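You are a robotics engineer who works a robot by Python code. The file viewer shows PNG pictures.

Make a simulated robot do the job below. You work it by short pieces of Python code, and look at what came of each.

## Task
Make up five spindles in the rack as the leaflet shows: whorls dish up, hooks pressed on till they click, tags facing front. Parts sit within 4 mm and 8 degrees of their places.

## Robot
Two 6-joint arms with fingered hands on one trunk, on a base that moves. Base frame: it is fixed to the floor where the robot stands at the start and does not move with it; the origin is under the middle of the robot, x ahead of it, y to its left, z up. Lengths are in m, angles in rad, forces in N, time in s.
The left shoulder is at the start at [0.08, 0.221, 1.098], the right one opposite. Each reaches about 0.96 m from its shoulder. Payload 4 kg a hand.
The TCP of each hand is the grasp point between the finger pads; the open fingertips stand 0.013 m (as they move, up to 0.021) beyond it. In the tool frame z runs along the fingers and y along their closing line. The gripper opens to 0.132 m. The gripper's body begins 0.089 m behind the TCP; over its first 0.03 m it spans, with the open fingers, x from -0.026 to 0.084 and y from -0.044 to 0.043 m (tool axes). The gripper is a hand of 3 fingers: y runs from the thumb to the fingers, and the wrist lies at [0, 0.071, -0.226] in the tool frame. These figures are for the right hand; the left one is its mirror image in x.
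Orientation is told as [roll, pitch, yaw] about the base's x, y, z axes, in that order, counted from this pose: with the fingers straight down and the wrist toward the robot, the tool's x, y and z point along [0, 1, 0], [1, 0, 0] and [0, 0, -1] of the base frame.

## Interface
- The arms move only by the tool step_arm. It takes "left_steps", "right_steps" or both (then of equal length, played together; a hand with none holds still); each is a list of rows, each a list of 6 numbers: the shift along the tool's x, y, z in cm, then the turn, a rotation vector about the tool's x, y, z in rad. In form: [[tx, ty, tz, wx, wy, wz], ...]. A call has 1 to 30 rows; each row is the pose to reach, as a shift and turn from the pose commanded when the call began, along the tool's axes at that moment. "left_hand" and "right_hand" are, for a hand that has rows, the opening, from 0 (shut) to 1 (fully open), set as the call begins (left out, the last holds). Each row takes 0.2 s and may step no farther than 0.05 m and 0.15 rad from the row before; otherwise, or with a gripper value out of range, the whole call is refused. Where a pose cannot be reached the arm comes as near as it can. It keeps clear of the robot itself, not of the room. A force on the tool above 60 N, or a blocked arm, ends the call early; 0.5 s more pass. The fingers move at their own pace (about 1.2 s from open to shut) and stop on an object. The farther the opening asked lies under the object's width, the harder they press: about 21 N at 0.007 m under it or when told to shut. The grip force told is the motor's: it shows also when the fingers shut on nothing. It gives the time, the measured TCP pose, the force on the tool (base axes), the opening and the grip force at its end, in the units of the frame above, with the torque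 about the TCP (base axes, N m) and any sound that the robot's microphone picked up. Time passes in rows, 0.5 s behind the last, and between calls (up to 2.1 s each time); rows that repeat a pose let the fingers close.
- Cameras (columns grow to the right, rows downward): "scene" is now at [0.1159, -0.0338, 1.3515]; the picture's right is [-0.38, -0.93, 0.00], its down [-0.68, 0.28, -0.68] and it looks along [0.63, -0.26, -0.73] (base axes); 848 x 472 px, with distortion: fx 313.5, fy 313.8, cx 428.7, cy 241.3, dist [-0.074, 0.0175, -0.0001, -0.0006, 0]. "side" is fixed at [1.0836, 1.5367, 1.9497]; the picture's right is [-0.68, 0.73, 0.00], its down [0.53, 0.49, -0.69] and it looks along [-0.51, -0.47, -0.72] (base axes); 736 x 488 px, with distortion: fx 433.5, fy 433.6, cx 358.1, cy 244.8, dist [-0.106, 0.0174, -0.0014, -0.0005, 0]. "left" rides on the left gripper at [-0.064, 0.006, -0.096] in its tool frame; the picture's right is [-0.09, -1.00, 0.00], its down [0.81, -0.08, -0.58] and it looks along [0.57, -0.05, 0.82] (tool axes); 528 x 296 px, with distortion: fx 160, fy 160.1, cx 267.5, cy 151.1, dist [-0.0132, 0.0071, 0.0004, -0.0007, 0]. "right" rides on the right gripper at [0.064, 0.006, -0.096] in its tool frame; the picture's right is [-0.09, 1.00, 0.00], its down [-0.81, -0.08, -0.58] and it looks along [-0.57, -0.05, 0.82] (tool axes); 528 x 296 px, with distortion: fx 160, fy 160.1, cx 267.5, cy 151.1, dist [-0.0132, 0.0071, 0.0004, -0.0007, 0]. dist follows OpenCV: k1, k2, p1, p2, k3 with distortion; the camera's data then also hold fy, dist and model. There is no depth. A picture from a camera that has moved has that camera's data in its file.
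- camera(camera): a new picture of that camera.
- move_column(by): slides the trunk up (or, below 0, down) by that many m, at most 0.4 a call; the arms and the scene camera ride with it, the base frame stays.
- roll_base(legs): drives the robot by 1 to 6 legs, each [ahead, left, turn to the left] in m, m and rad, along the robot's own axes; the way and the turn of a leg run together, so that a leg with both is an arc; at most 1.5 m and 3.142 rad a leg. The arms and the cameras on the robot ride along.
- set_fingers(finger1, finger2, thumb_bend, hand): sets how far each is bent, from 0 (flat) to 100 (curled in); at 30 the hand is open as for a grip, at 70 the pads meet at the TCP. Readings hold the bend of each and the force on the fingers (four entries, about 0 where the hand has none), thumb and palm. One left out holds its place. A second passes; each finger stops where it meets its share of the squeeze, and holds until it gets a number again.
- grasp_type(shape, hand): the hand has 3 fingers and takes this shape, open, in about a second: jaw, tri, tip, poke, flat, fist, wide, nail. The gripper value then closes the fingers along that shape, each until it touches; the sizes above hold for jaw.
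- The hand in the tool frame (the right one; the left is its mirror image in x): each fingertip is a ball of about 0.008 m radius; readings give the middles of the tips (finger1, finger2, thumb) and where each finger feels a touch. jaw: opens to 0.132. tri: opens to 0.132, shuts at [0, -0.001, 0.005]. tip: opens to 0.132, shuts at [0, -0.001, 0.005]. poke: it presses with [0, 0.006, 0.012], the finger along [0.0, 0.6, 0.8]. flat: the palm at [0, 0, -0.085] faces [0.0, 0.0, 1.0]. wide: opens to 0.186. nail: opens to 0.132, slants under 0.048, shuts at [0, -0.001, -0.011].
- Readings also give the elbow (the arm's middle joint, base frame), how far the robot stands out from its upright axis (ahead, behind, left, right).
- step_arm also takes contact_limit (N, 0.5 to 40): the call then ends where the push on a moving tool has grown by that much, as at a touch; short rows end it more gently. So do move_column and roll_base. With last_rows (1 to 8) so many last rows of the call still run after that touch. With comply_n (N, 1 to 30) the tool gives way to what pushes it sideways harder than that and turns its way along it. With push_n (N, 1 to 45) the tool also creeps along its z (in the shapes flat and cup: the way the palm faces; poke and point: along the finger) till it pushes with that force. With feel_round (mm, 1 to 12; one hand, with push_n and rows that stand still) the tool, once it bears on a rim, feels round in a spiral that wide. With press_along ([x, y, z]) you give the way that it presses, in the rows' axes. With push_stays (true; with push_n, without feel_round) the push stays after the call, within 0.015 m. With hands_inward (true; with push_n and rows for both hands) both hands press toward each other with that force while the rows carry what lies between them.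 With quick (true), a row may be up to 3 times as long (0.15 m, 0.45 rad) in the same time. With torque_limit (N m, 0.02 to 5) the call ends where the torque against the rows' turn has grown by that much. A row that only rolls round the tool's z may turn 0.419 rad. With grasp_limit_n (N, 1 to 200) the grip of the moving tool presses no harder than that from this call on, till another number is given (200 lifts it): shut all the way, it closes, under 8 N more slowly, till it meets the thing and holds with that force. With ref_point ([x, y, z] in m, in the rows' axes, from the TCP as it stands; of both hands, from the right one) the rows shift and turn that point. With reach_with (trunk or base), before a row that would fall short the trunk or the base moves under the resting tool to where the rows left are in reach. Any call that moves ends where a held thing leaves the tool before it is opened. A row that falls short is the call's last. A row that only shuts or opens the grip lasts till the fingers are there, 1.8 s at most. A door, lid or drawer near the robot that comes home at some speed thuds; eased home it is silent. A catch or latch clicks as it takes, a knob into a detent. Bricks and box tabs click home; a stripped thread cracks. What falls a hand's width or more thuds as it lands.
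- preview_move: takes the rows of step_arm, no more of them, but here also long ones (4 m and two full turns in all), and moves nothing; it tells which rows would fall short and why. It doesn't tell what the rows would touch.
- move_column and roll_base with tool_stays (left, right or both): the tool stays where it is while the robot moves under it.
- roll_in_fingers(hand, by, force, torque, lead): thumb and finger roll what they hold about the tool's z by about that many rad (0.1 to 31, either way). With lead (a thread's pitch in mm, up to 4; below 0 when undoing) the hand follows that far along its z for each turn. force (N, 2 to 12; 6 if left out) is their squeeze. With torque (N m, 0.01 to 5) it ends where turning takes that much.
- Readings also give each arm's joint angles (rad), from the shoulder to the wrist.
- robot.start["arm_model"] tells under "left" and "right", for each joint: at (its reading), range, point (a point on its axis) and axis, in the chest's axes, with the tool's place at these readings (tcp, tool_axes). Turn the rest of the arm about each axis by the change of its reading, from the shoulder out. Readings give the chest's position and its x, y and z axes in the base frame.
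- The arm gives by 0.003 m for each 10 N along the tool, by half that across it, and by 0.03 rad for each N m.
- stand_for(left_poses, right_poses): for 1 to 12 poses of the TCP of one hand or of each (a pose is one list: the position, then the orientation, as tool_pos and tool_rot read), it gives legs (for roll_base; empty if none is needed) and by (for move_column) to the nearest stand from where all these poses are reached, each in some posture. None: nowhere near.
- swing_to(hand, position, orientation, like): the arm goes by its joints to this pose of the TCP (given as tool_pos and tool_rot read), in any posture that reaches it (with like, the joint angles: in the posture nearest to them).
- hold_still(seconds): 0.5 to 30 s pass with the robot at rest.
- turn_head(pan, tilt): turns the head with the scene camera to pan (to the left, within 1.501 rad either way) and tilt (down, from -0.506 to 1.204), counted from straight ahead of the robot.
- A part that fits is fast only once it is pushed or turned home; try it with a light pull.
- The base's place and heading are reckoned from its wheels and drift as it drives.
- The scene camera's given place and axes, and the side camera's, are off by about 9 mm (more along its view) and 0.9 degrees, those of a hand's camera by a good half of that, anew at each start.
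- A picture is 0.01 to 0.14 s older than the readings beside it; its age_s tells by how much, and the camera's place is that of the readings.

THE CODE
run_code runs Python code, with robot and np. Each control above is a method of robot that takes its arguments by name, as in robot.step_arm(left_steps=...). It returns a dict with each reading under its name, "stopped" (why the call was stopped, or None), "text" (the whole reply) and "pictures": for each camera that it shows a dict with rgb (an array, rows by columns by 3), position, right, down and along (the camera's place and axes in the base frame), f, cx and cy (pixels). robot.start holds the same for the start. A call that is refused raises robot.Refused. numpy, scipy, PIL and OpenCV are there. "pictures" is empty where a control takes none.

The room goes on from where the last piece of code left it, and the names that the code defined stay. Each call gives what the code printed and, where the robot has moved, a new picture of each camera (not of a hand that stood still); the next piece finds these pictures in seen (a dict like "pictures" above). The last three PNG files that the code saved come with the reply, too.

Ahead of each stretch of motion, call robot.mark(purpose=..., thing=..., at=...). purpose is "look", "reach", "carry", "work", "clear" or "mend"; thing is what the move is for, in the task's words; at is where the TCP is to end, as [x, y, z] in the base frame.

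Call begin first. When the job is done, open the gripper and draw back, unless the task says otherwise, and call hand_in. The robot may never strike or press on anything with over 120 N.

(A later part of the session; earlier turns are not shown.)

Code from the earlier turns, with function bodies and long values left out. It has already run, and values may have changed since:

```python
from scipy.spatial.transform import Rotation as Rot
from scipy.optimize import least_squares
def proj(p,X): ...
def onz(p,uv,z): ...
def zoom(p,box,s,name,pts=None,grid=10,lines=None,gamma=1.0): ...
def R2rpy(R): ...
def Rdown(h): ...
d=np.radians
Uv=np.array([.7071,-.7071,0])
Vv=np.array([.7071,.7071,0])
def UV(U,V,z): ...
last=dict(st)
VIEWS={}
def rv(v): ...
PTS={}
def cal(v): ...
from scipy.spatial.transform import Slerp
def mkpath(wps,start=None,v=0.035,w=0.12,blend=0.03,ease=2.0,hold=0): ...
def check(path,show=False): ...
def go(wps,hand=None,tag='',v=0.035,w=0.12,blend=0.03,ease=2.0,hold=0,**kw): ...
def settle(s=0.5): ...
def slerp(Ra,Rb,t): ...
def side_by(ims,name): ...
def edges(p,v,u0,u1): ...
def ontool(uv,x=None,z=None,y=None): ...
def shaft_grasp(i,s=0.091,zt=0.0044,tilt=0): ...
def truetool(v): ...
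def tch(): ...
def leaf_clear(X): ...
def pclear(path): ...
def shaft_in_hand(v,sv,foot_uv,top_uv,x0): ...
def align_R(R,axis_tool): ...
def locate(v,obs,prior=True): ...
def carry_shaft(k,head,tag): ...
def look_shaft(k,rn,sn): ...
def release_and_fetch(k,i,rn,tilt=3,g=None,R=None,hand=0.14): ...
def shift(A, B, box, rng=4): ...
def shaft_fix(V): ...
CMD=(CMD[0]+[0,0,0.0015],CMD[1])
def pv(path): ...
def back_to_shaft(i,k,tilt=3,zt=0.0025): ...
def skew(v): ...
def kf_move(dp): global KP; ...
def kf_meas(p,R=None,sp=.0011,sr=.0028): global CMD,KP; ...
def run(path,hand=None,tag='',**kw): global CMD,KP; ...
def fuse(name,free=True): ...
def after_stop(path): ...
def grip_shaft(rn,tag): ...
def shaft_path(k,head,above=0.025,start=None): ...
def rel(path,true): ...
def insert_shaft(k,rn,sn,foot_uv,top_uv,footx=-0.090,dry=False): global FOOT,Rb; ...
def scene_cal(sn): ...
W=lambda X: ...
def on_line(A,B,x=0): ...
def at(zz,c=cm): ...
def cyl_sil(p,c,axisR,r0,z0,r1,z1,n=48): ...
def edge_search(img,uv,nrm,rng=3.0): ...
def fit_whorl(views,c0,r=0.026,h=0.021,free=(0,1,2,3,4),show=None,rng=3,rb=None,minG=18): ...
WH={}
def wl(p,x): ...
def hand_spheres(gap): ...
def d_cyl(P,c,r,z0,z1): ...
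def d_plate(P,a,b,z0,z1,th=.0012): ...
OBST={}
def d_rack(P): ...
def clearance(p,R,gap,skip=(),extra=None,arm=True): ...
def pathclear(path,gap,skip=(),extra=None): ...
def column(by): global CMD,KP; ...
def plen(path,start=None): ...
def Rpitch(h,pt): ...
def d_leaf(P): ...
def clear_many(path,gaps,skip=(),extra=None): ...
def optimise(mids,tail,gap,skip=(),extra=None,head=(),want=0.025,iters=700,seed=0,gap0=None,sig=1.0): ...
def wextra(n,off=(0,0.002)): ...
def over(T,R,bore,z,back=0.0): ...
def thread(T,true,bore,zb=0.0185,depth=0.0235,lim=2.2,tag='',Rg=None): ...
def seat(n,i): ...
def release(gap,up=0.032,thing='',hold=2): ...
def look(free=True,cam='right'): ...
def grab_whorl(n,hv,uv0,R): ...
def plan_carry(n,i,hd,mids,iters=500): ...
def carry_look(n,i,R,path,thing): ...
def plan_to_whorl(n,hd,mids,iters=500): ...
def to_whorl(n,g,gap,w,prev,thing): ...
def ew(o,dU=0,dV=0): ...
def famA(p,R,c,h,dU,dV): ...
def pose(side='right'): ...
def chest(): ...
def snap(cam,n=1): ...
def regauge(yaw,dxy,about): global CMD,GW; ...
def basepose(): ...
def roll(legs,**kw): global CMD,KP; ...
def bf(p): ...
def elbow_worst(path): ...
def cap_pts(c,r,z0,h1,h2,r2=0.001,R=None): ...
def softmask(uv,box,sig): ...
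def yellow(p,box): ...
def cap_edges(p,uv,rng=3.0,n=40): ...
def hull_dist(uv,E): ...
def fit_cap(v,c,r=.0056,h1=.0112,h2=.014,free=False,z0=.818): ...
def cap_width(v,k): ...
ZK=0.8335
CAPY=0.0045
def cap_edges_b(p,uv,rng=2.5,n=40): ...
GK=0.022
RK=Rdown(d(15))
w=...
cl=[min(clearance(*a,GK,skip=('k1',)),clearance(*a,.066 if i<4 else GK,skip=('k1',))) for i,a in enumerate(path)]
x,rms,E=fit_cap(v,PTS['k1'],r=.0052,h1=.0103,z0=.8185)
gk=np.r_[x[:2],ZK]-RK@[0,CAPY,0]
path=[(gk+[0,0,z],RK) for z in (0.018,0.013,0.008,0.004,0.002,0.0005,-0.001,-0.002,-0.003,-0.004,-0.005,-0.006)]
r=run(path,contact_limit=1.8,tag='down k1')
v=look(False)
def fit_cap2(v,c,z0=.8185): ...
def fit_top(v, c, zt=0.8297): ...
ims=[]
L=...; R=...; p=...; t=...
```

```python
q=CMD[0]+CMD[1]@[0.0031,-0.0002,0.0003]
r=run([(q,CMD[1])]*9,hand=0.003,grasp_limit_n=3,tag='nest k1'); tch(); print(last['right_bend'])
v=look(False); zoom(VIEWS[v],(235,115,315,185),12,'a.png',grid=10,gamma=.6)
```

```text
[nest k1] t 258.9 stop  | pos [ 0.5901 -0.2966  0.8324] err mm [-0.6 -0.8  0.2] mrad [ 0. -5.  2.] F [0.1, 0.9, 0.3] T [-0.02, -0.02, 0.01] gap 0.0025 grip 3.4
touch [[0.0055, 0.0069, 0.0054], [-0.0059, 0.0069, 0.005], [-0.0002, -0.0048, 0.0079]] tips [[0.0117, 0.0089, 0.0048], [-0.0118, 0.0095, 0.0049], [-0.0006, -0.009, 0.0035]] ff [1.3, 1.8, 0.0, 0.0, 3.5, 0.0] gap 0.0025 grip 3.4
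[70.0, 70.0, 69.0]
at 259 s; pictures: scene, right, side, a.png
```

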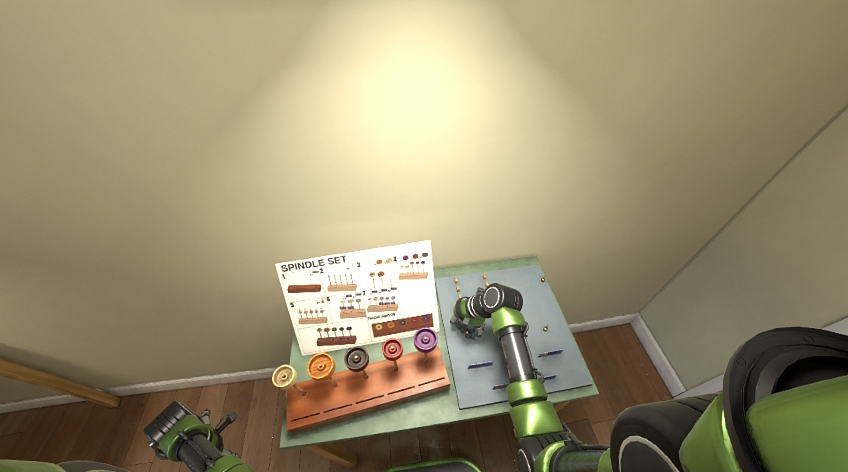

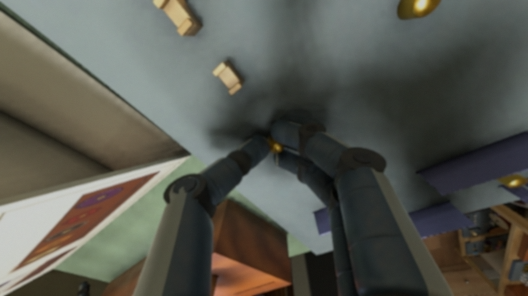

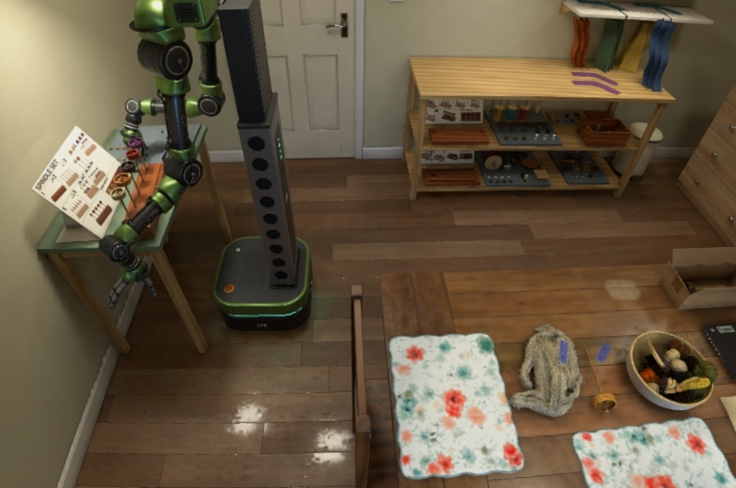

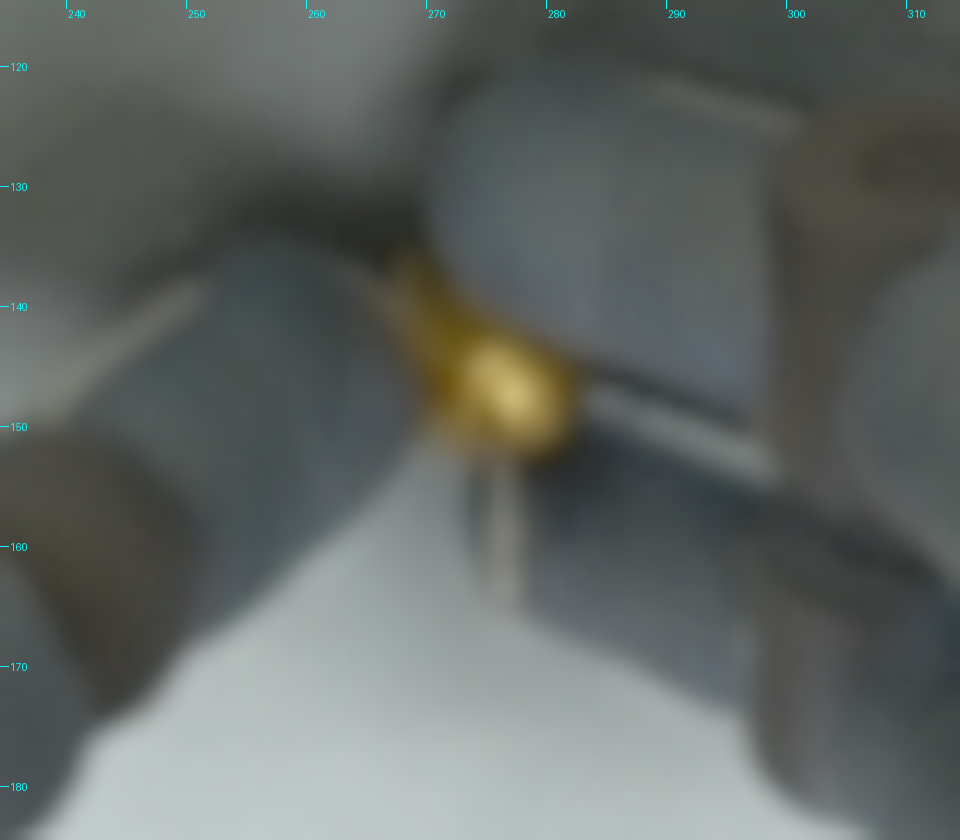

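```python
ref_k=v; print(v)
zb=CMD[0][2]-0.8185; print('cap bottom in tool',zb)
T5n=onz(cal('R59'),(272.7,128.5),1.009); print(T5n,PTS['T5'])
OBST.pop('k1')
capc=np.array([0.0,0.0047,0.0])
def hook_look_pose(T,R,short=0.019,z=1.037):
    q=np.array(T)-R@(capc+[0,-short,0]); q[2]=z; return q
R5_=Rdown(d(15)); A=hook_look_pose(T5n,R5_)
kex=np.array([[0,.0047,.009,.007]])
w=optimise([(UV(.60,.24,1.02),R5_)],[(A,R5_)],0.003,extra=kex,head=[(CMD[0]+[0,0,0.04],CMD[1])],want=0.025,iters=400)
for a in w: print(np.round([a[0]@Uv,a[0]@Vv,a[0][2]],3),np.round(np.degrees(R2rpy(a[1])),1))
path=mkpath(w,v=0.032,w=0.12,blend=0.05,ease=2.5,hold=1)
print([(round(float(c[0]),3),c[1]) for c in [clearance(*a,.003,extra=kex) for a in path]],check(path),elbow_worst(path))
print([np.round([a[0]@Uv,a[0]@Vv,a[0][2]],3).tolist() for a in path])
```

```text
R62
cap bottom in tool 0.013818742294844255
[ 0.6243 -0.1458  1.009 ] [ 0.6248 -0.144   1.009 ]
cost 0.276 len 0.276
[0.627 0.208 0.872] [   0.    0. -165.]
[0.561 0.287 1.032] [   0.     0.1 -165. ]
[0.537 0.326 1.037] [   0.    0. -165.]
[(0.029, 'leaf'), (0.034, 'c12'), (0.048, 'leaf'), (0.065, 'leaf'), (0.06, 'wP'), (0.045, 'wP'), (0.033, 'wP'), (0.025, 'wP'), (0.018, 'wP'), (0.013, 'wP'), (0.013, 'wP'), (0.014, 'wP'), (0.014, 'wP')] 0.288003137897785 -0.1698656983836037
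[[0.627, 0.208, 0.838], [0.627, 0.209, 0.856], [0.623, 0.213, 0.882], [0.613, 0.225, 0.906], [0.603, 0.237, 0.931], [0.593, 0.249, 0.955], [0.583, 0.261, 0.98], [0.573, 0.273, 1.004], [0.562, 0.287, 1.026], [0.549, 0.307, 1.035], [0.54, 0.321, 1.036], [0.537, 0.326, 1.037], [0.537, 0.326, 1.037]]
at 259 s; pictures: none, as the robot has not moved
```

```python
w[1]=(UV(.567,.28,1.042),R5_)
path=mkpath(w,v=0.032,w=0.12,blend=0.05,ease=2.5,hold=1)
robot.mark(purpose='carry',thing='hook',at=bf(np.r_[T5n[:2],1.015]))
run(path,tag='carry k1'); tch(); v=look(); p=cal(v)
names=[k for k in PTS if k[0] in 'hlr']; P=proj(p,np.array([T5n]+[PTS[k] for k in names])); print(v,P[0],{k:np.round(q,1).tolist() for k,q in zip(names,P[1:]) if 0<q[0]<528 and 0<q[1]<140})
side_by([zoom(VIEWS[ref_k],(255,125,295,175),14,None,grid=5,gamma=.6),zoom(VIEWS[v],(255,125,295,175),14,None,grid=5,gamma=.6)],'a.png')
zoom(VIEWS[v],(195,20,345,180),7,'b.png',pts=P,grid=10,gamma=.7)
```

```text
[carry k1] t 261.8 stop  | pos [ 0.6109 -0.15    1.0378] err mm [ 0.4 -0.5  0.8] mrad [-1. -3.  3.] F [-0.4, -0.1, 0.3] T [0.0, 0.01, -0.02] gap 0.0025 grip 3.1
touch [[0.0049, 0.0072, 0.0045], [-0.0063, 0.0068, 0.0047], [-0.0003, -0.0015, 0.0053]] tips [[0.0117, 0.0089, 0.0048], [-0.0121, 0.0079, 0.005], [-0.0006, -0.009, 0.0035]] ff [1.3, 1.7, 0.0, 0.0, 2.2, 0.0] gap 0.0025 grip 3.1
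R63 [253.0064 132.2742] {'h4': [227.6, 122.8], 'h5': [259.0, 91.0], 'rBR': [265.5, 51.6], 'rFR': [309.5, 105.2], 'l4R': [263.9, 131.1], 'l5L': [267.4, 128.1], 'l5R': [298.8, 101.1]}
at 262 s; pictures: scene, right, side, a.png, b.png
```

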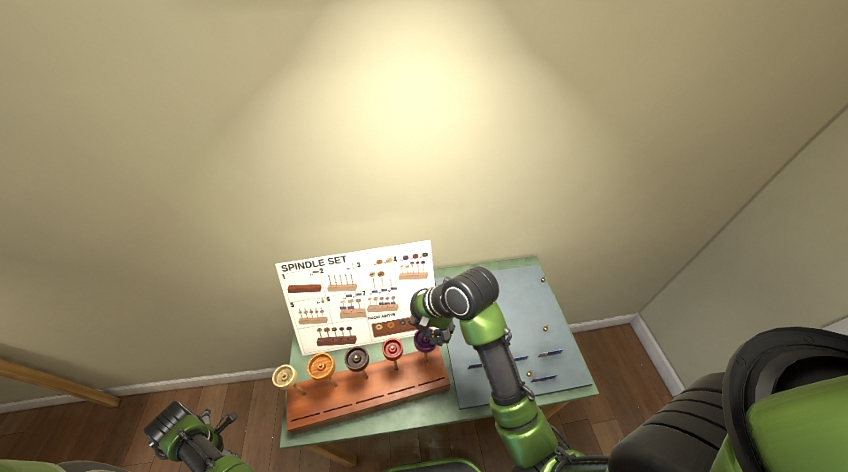

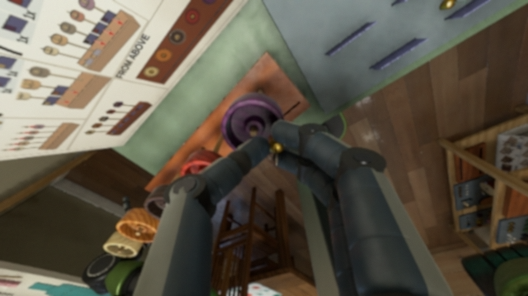

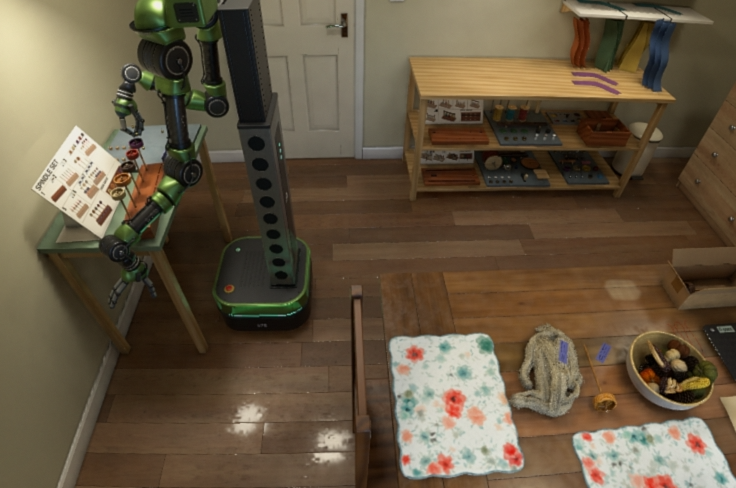

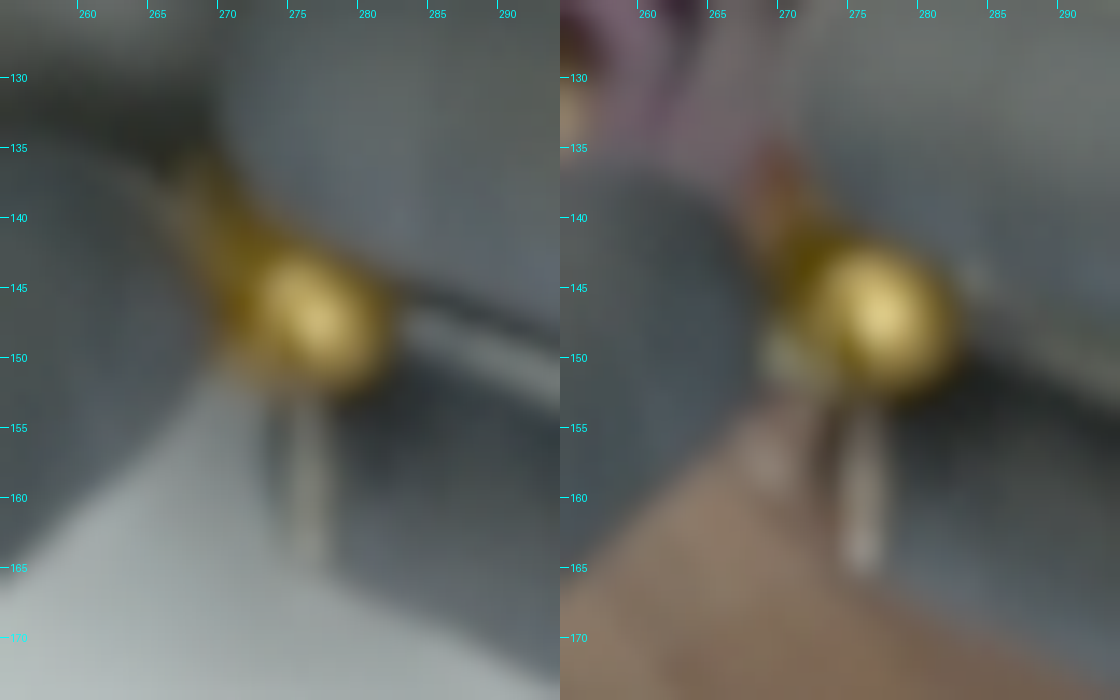

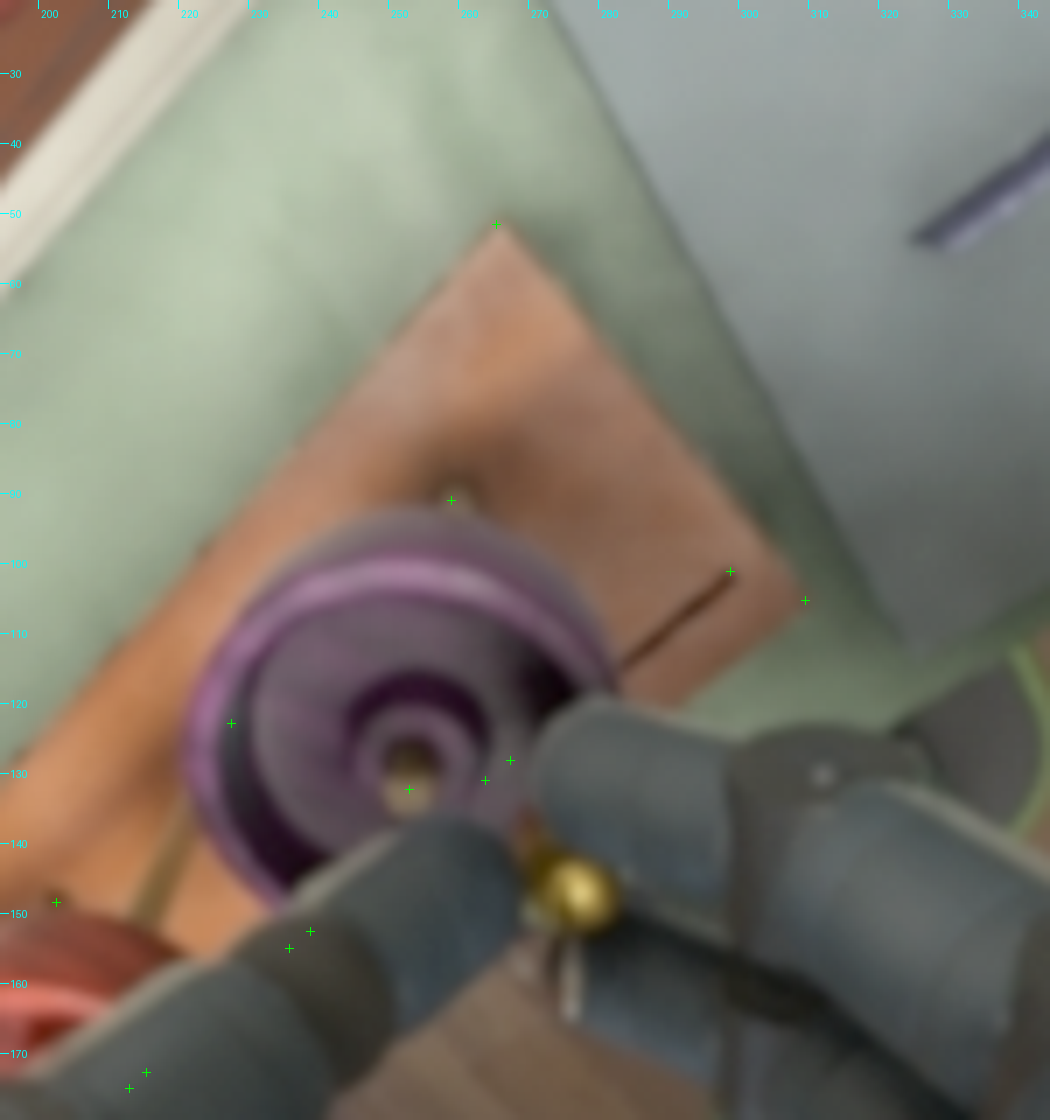

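```python
print('cap top',ontool((275.7,146.2),z=0.0026),'wire top',ontool((276.0,164.0),z=-0.019))
locate(v,{'rBR':((266.0,51.3),0.8),'rFR':((309.6,105.3),0.8),'l5R':((299.4,101.4),0.7),'h5':((259.4,90.8),0.9)})
t,R=truetool(v); T=onz(cal(v),(252.9,132.5),1.009); print(T,'tip in tool',R.T@(T-t))
def set_on(T,true,capb,lim=1.6,tag=''):
    t,R=true; pre=np.array(T)-R@capb+[0,0,0.003]
    go(rel([(pre+[0,0,0.004],R),(pre,R)],true),v=0.012,blend=0.004,ease=1.5,hold=1,tag=tag+' over'); s=CMD
    r=run([(s[0]-[0,0,z],s[1]) for z in np.arange(0.001,0.0141,0.001)],contact_limit=lim,tag=tag+' on'); print('  went',np.round(1000*(s[0][2]-CMD[0][2]-0.003),1),'mm past the tip'); tch(); return s[0][2]-0.003
z_tip=set_on(T,(t,R),np.array([0.0002,0.0049,0.0138]),tag='k1')
v1=look(False)
side_by([zoom(VIEWS[v],(255,125,295,175),14,None,grid=5,gamma=.6),zoom(VIEWS[v1],(255,125,295,175),14,None,grid=5,gamma=.6)],'a.png')
zoom(VIEWS[v1],(215,90,335,190),8,'b.png',grid=10,gamma=.7)
```

```text
cap top [0.0009 0.0045 0.0026] wire top [ 0.0022  0.0039 -0.019 ]
res [[-0.1, 0.2], [0.3, -0.1], [-0.2, -0.3], [-0.1, 0.2]] true-cmd mm [ 0.5  0.2 -0.2] mrad [ 0.  -0.2  0.1]
[ 0.6249 -0.1455  1.009 ] tip in tool [-0.     -0.0143  0.028 ]
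[k1 over] t 263.0 stop  | pos [ 0.6308 -0.1464  1.0265] err mm [ 1.7 -2.2  0.5] mrad [ 1. -4.  3.] F [-1.1, 0.7, -0.8] T [0.0, -0.01, -0.01] gap 0.0025 grip 3.4
[k1 on] t 266.2 stop stopped in row 13 (right hand): the force on the tool change | pos [ 0.6274 -0.1456  1.0157] err mm [-1.9 -1.1  3.6] mrad [ 1. -2.  2.] F [-0.1, 0.2, 0.9] T [-0.01, -0.01, -0.01] gap 0.0028 grip 2.6
    ['heard: snap']
  went 7.4 mm past the tip
touch [[0.0048, 0.0054, 0.0051], [-0.0065, 0.0061, 0.0057], [-0.0002, -0.0018, 0.0049]] tips [[0.0117, 0.0089, 0.0048], [-0.0121, 0.0079, 0.005], [-0.0006, -0.009, 0.0035]] ff [1.5, 2.0, 0.1, 0.0, 2.4, 0.0] gap 0.0028 grip 2.6
at 266 s; pictures: scene, right, side, a.png, b.png
```

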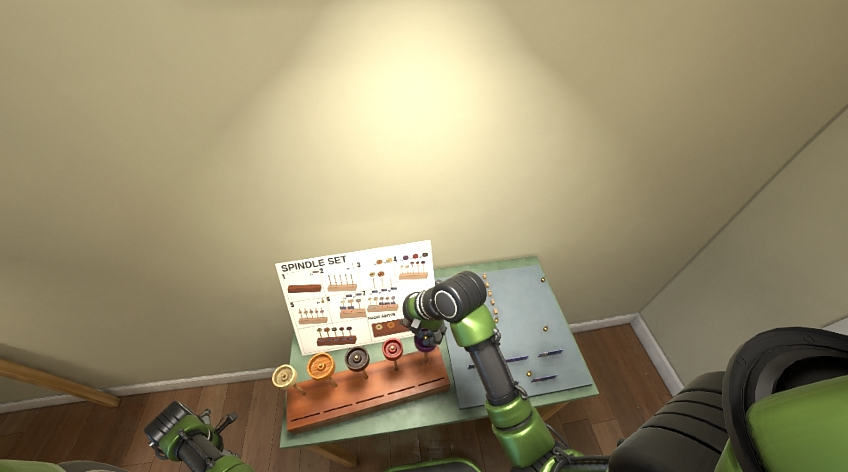

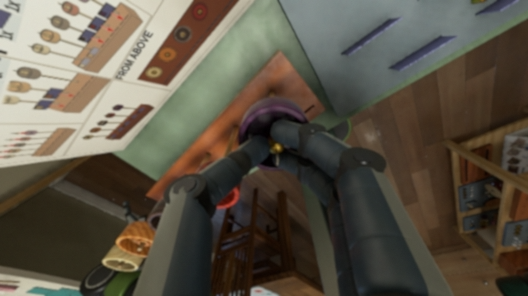

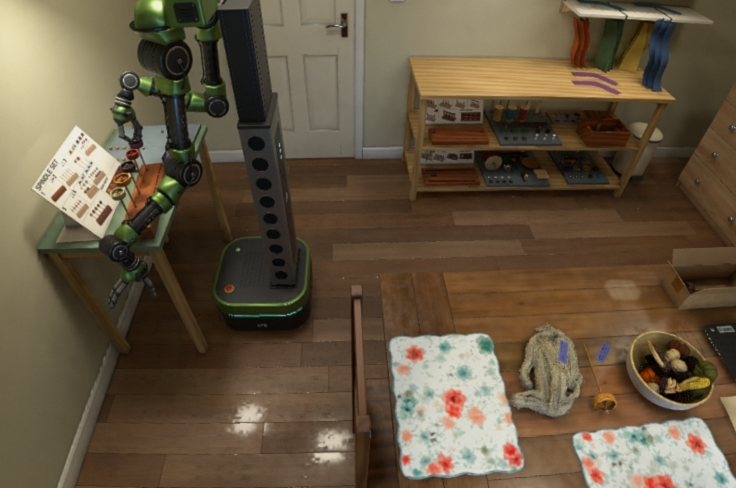

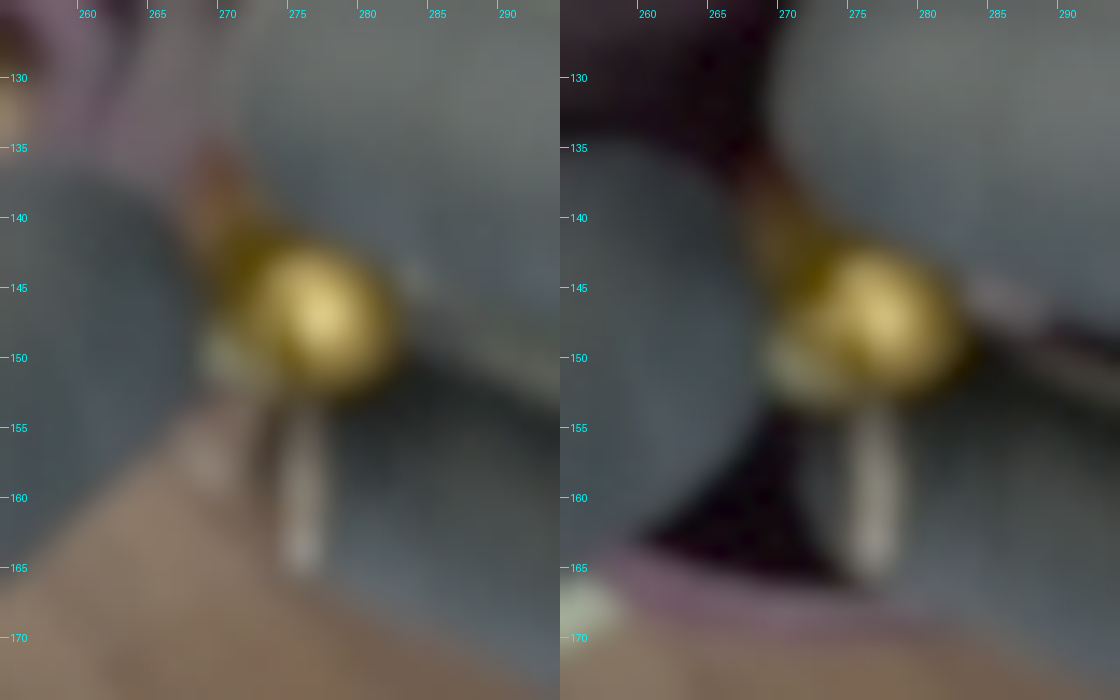

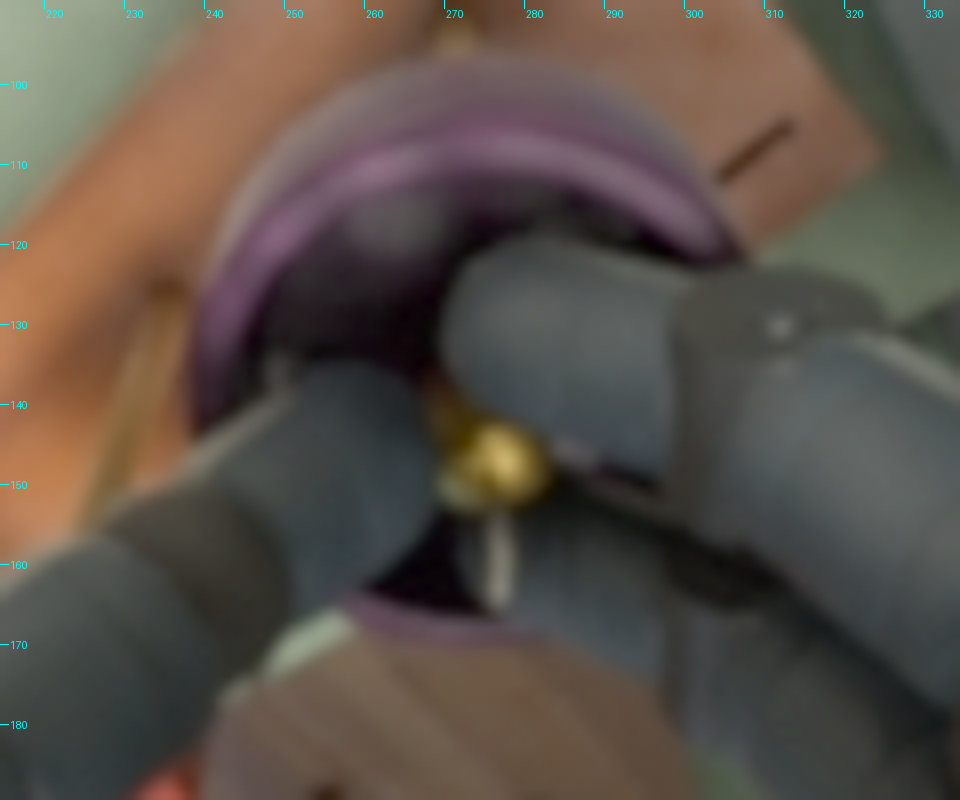

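```python
def pull_test(v1,i):
    s=CMD; robot.mark(purpose='work',thing='hook',at=bf(s[0]+[0,0,.004]))
    run([(s[0]+[0,0,z],s[1]) for z in (0.002,0.004,0.004)],tag='pull'); tch(); v2=look()
    print('whorl shift px',shift(VIEWS[v1],VIEWS[v2],(250,100,292,118)),'(about -3.3 in v if it stayed behind)')
    side_by([zoom(VIEWS[v1],(225,85,325,180),7,None,grid=10,gamma=.7),zoom(VIEWS[v2],(225,85,325,180),7,None,grid=10,gamma=.7)],'b.png'); return s
seat_pose=pull_test(v1,5)
```

```text
[pull] t 267.0 stop  | pos [ 0.6285 -0.1459  1.0183] err mm [-0.8 -1.4 -1.4] mrad [ 1. -3.  2.] F [-0.2, -0.4, -0.4] T [0.02, 0.02, 0.01] gap 0.0029 grip 3.5
touch [[0.0052, 0.0049, 0.0061], [-0.0063, 0.006, 0.0052], [0.0006, -0.0021, 0.0046]] tips [[0.0117, 0.0089, 0.0048], [-0.0121, 0.0079, 0.005], [-0.0006, -0.009, 0.0035]] ff [1.5, 1.8, 0.0, 0.0, 2.2, 0.1] gap 0.0029 grip 3.5
whorl shift px [ 0.0126 -0.1151] (about -3.3 in v if it stayed behind)
at 267 s; pictures: scene, right, side, b.png
```

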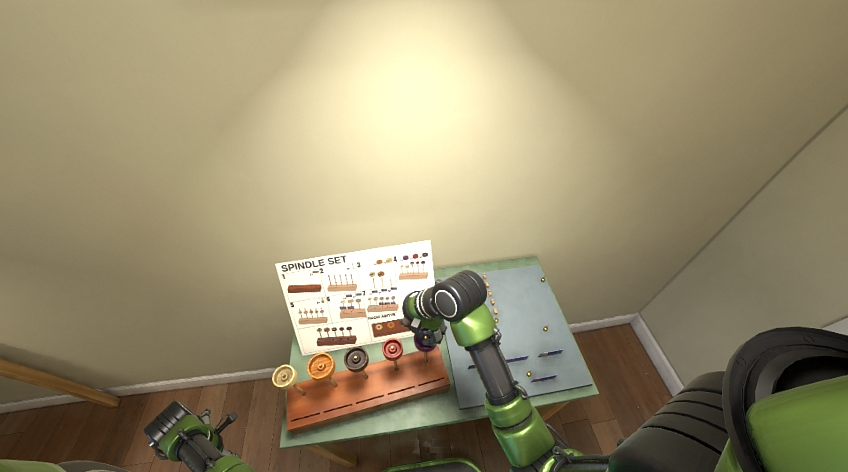

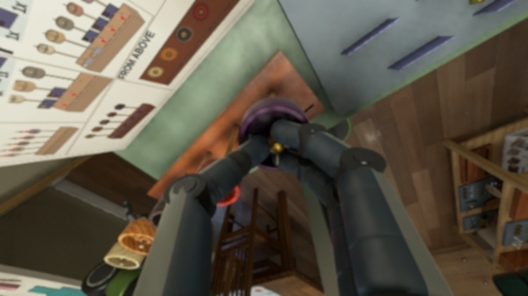

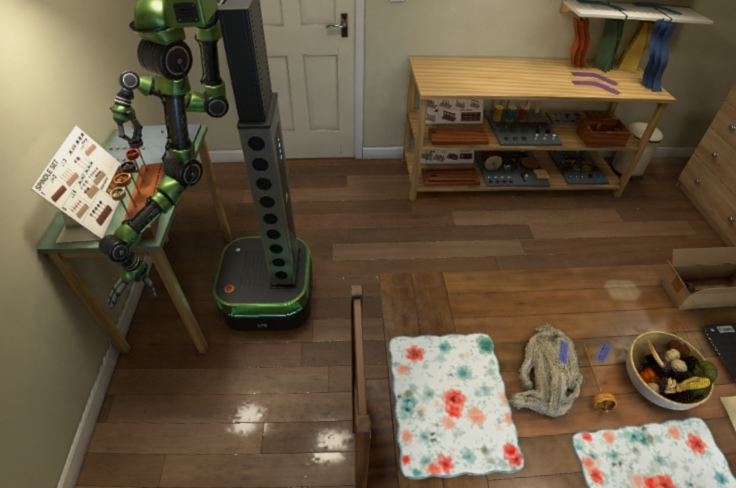

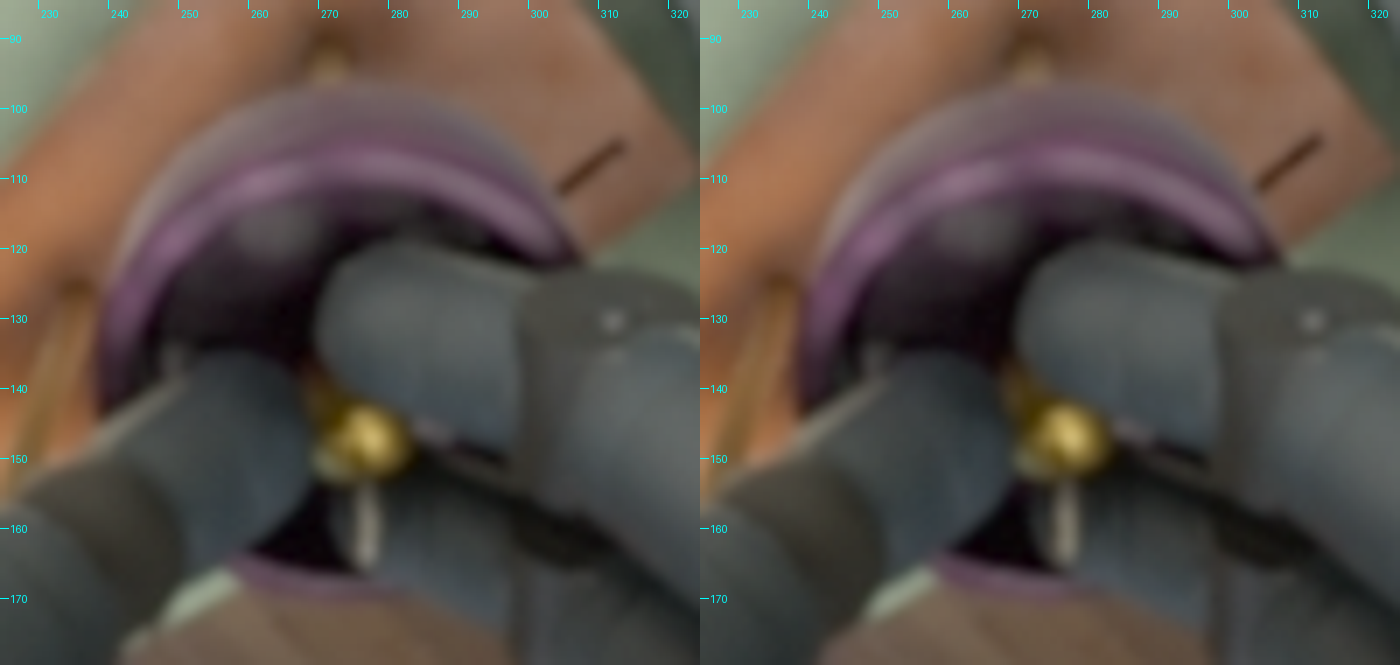

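```python
def hooked(i): OBST['K%d'%i]=(d_cyl,PTS['h%d'%i][:2].copy(),0.009,1.0,1.038); OBST['w'+'MCWRP'[i-1]]=(d_cyl,PTS['h%d'%i][:2].copy(),WH['MCWRP'[i-1]][2]+.003,0.984,1.007)
def put_back(s):
    run([(CMD[0]-[0,0,z],CMD[1]) for z in (0.002,0.004)],tag='back')
    q=CMD[0]+[0,0,0.012]; robot.mark(purpose='clear',thing='hook',at=bf(q))
    run([CMD,CMD]+[(CMD[0]+[0,0,z],CMD[1]) for z in (0.005,0.012)],hand=0.009/0.132,tag='let go'); tch(); return look()
v=put_back(seat_pose); hooked(5)
zoom(VIEWS[v],(215,80,335,190),8,'b.png',grid=10,gamma=.7)
def plan_to_hook(k,Rk,mids,iters=400,up=0.032):
    gk=np.r_[PTS[k][:2],ZK]-Rk@[0,CAPY,0]; top=(CMD[0]+[0,0,up],CMD[1]); i=min(range(1,6),key=lambda i:np.linalg.norm(PTS['h%d'%i][:2]-CMD[0][:2]))
    w=optimise(mids,[(gk+[0,0,0.06],Rk),(gk+[0,0,0.022],Rk)],GK,skip=(k,),head=[top],want=0.025,iters=iters)
    for a in w: print(np.round([a[0]@Uv,a[0]@Vv,a[0][2]],3),np.round(np.degrees(R2rpy(a[1])),1))
    path=mkpath([(top[0]-[0,0,.006],top[1])],v=0.012,ease=1.2)[:-1]; path=path+mkpath([(top[0]+[0,0,.004],top[1])]+w[1:],start=path[-1],v=0.04,w=0.12,blend=0.03,ease=1.0,hold=1)
    print(len(path),[(round(float(c[0]),3),c[1]) for c in [clearance(*a,GK,skip=(k,)) for a in path]],check(path),elbow_worst(path))
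    print([np.round([a[0]@Uv,a[0]@Vv,a[0][2]],3).tolist() for a in path[:7]])
    return gk,path
RK=Rdown(d(20)); gk,path=plan_to_hook('k2',RK,[(UV(.60,.22,1.02),Rdown(d(17)))])
```

```text
[back] t 267.7 stop  | pos [ 0.6289 -0.145   1.0152] err mm [-0.2 -0.5  0.7] mrad [ 1. -3.  2.] F [0.9, -0.6, 0.7] T [0.01, -0.03, -0.02] gap 0.0029 grip 2.9
[let go] t 269.5 stop  | pos [ 0.6289 -0.1452  1.0262] err mm [-0.2 -0.6 -0.5] mrad [ 1. -3.  2.] F [-0.7, 0.2, -0.3] T [-0.01, 0.03, 0.01] gap 0.0107 grip 0.0
touch None tips [[0.0121, 0.0128, 0.0049], [-0.0123, 0.0129, 0.0048], [-0.0004, -0.0128, 0.0035]] ff [0.0, 0.0, 0.0, 0.0, 0.0, 0.1] gap 0.0107 grip 0.0
cost 0.694 len 0.386
[0.547 0.343 1.058] [   0.     0.1 -164.9]
[0.589 0.252 0.994] [   0.     0.  -161.6]
[0.654 0.111 0.894] [   0.    0. -160.]
[0.654 0.111 0.856] [   0.    0. -160.]
14 [(0.001, 'K5'), (0.001, 'K5'), (0.002, 'K5'), (0.01, 'K5'), (0.016, 'K5'), (0.024, 'wP'), (0.047, 'wP'), (0.071, 'wP'), (0.09, 'leaf'), (0.087, 'c12'), (0.058, 'c11'), (0.03, 'c11'), (0.015, 'c11'), (0.015, 'c11')] 0.28963823848320147 -0.17219511999302917
[[0.547, 0.343, 1.03], [0.547, 0.343, 1.039], [0.547, 0.343, 1.048], [0.549, 0.338, 1.059], [0.563, 0.308, 1.036], [0.577, 0.278, 1.014], [0.591, 0.248, 0.991]]
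at 270 s; pictures: scene, right, side, b.png
```

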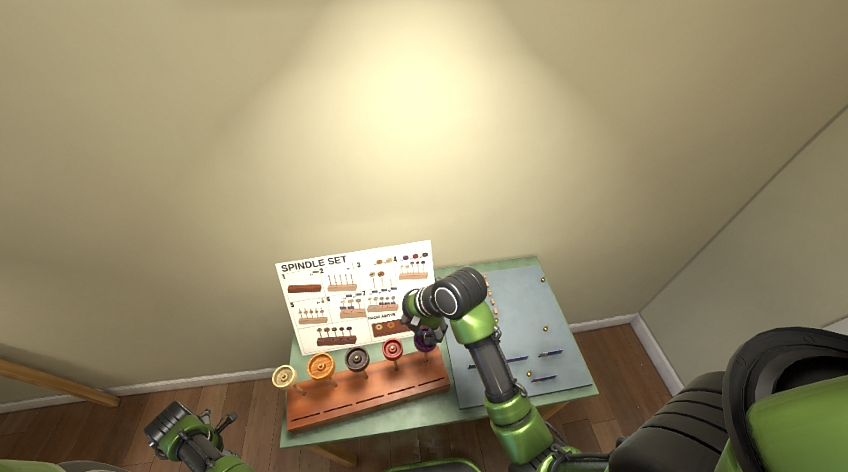

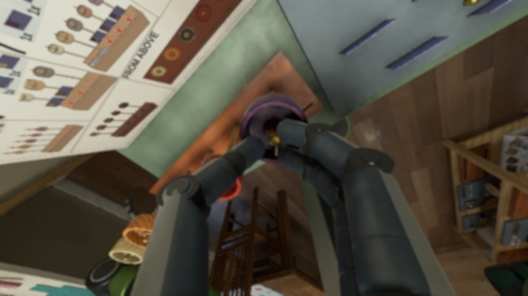

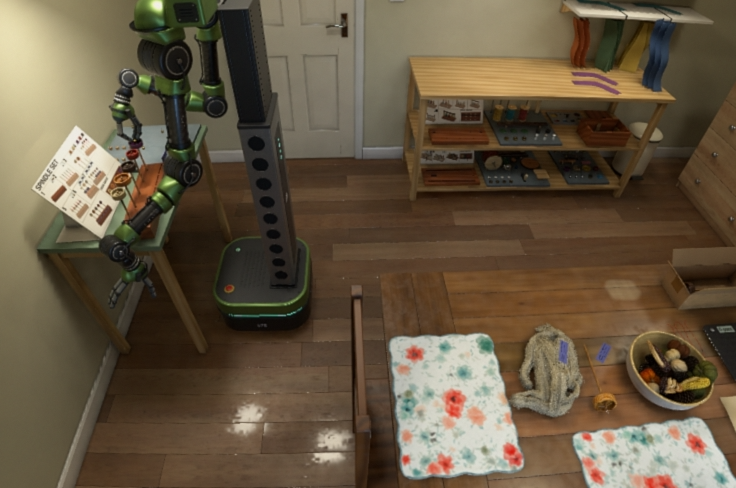

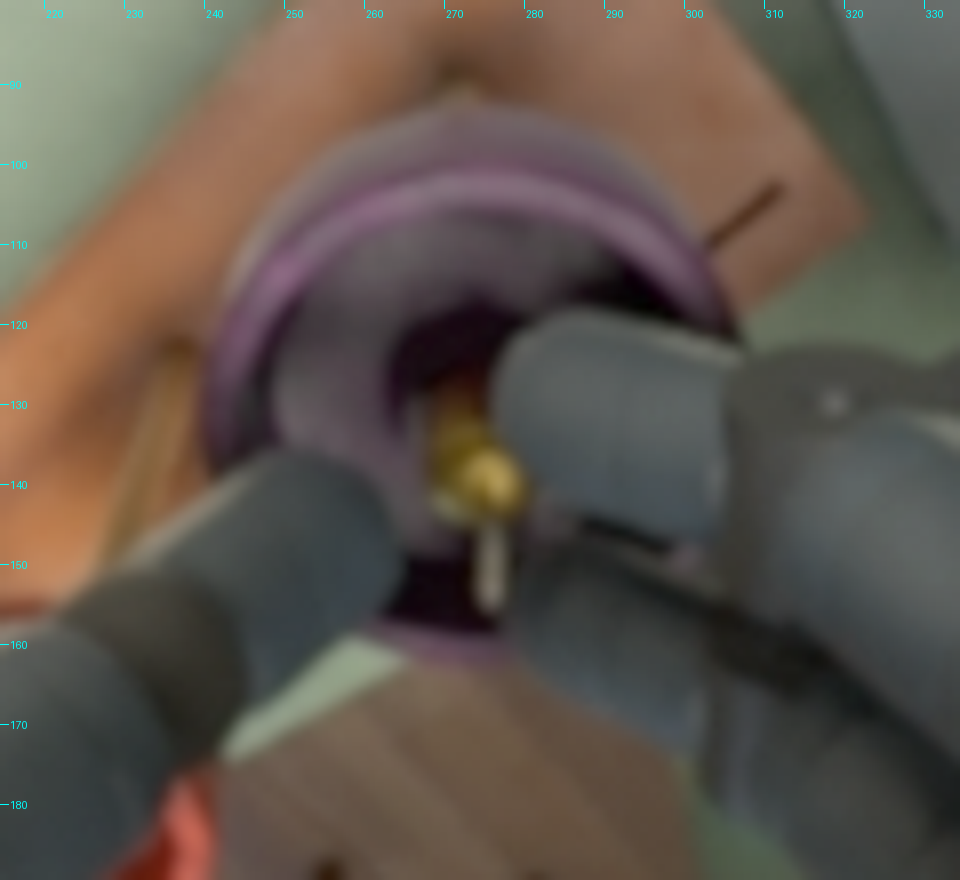

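```python
_hs=hand_spheres
def hand_spheres(gap):
    S=_hs(gap); ty=gap/2+0.007
    return np.r_[S,[[.012,ty,.010,.0055],[-.012,ty,.010,.0055],[0,-ty,.009,.0055]]]
def dense(path,start=None,n=4,tau=0.16):
    s=start or CMD; P=np.array([s[0]]+[a[0] for a in path]+[path[-1][0]]*2); Rs=Rot.from_matrix([s[1]]+[a[1] for a in path]+[path[-1][1]]*2); T=np.arange(len(P))*.2
    tt=np.linspace(0,T[-1],(len(P)-1)*n+1); Q=np.c_[[np.interp(tt,T,P[:,k]) for k in range(3)]].T; RR=Slerp(T,Rs)(tt)
    raw=list(zip(Q,RR.as_matrix())); a=1-np.exp(-(.2/n)/tau); p=Q[0]; r=RR[0]; lag=[]
    for q,R in zip(Q,RR): p=p+a*(q-p); r=r*Rot.from_rotvec(a*(r.inv()*R).as_rotvec()); lag.append((p,r.as_matrix()))
    return raw,lag
def clrep(path,gap,skip=(),extra=None,start=None):
    raw,lag=dense(path,start); A=[min(clearance(*a,gap,skip,extra),clearance(*b,gap,skip,extra)) for a,b in zip(raw,lag)]
    out=[min(A[4*i+1:4*i+5]) for i in range(len(path))]
    print(' '.join('%d%s'%(round(1000*c[0]),c[1]) for c in out),'| margin %.2f elbow %.3f rows %d'%(check(path),elbow_worst(path),len(path))); return np.array([c[0] for c in out])
def exit_path(wps,up=1.066,v=0.04):
    top=np.r_[CMD[0][:2],up]; a=[(np.r_[CMD[0][:2],z],CMD[1]) for z in (CMD[0][2]+.004,CMD[0][2]+.013,CMD[0][2]+.025)]
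    return a+mkpath([(top,CMD[1])]+wps,start=a[-1],v=v,w=0.12,blend=0.012,ease=1.5,hold=1)
w=[(UV(.568,.29,1.066),Rdown(d(16))),(UV(.615,.19,.99),Rdown(d(18))),(gk+[0,0,0.06],RK),(gk+[0,0,0.022],RK)]
def exit_path(wps,up=1.064,v=0.04):
    a=[(np.r_[CMD[0][:2],z],CMD[1]) for z in (CMD[0][2]+.004,CMD[0][2]+.013,CMD[0][2]+.025,up)]
    return a+mkpath(wps,start=a[-1],v=v,w=0.12,blend=0.05,ease=2.0,hold=1)
path=exit_path(w); clrep(path,GK,skip=('k2',)); print([np.round([a[0]@Uv,a[0]@Vv,a[0][2]],3).tolist() for a in path[:9]])
```

```text
1K5 1K5 1K5 1K5 8K5 13K5 19K5 39K5 53wP 76wP 95wP 76c11 44c11 21c11 15c11 15c11 | margin 0.23 elbow -0.172 rows 16
[[0.547, 0.343, 1.03], [0.547, 0.343, 1.039], [0.547, 0.343, 1.051], [0.547, 0.343, 1.064], [0.551, 0.333, 1.064], [0.562, 0.305, 1.065], [0.576, 0.272, 1.052], [0.59, 0.243, 1.03], [0.604, 0.213, 1.007]]
at 270 s; pictures: none, as the robot has not moved
```

```python
def hover_hook(k,gk,path,gap=None):
    robot.mark(purpose='reach',thing='hook',at=bf(gk))
    run(path,hand=(gap or GK)/0.132,tag='to '+k); v=look(); p=cal(v); t,R=VIEWS[v]['tool']
    xa,E=fit_top(v,PTS[k]); xb,_=fit_cap2(v,PTS[k]); x=0.3*xa+0.7*xb
    print(v,'top',np.round(1000*R.T@(np.r_[xa,.8297]-t),1),'all',np.round(1000*R.T@(np.r_[xb,.8297]-t),1),'prior',np.round(1000*R.T@(np.r_[PTS[k][:2],.8297]-t),1))
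    L=softmask(proj(p,cap_pts(x,.00565,.8185,.0112,.0125)),(0,0,2,2),1)[1]
    side_by([zoom(VIEWS[v],(255,110,297,152),16,None,lines=[L,proj(p,np.array([[*x,.831],[*x,.852]]))],grid=10,gamma=.6),zoom(VIEWS[v],(190,60,360,200),4.8,None,grid=10,gamma=.6)],'b.png'); return x
x=hover_hook('k2',gk,path)
```

```text
[to k2] t 273.0 stop  | pos [ 0.539  -0.3853  0.8584] err mm [-2.3 -1.6  2.9] mrad [-2.  2. -5.] F [-0.2, 1.1, -0.5] T [0.0, -0.02, 0.04] gap 0.0219 grip 0.1
R67 top [ 4.   2.8 26.6] all [ 3.   2.8 26.6] prior [ 0.2  3.9 26.6]
at 273 s; pictures: scene, right, side, b.png
```

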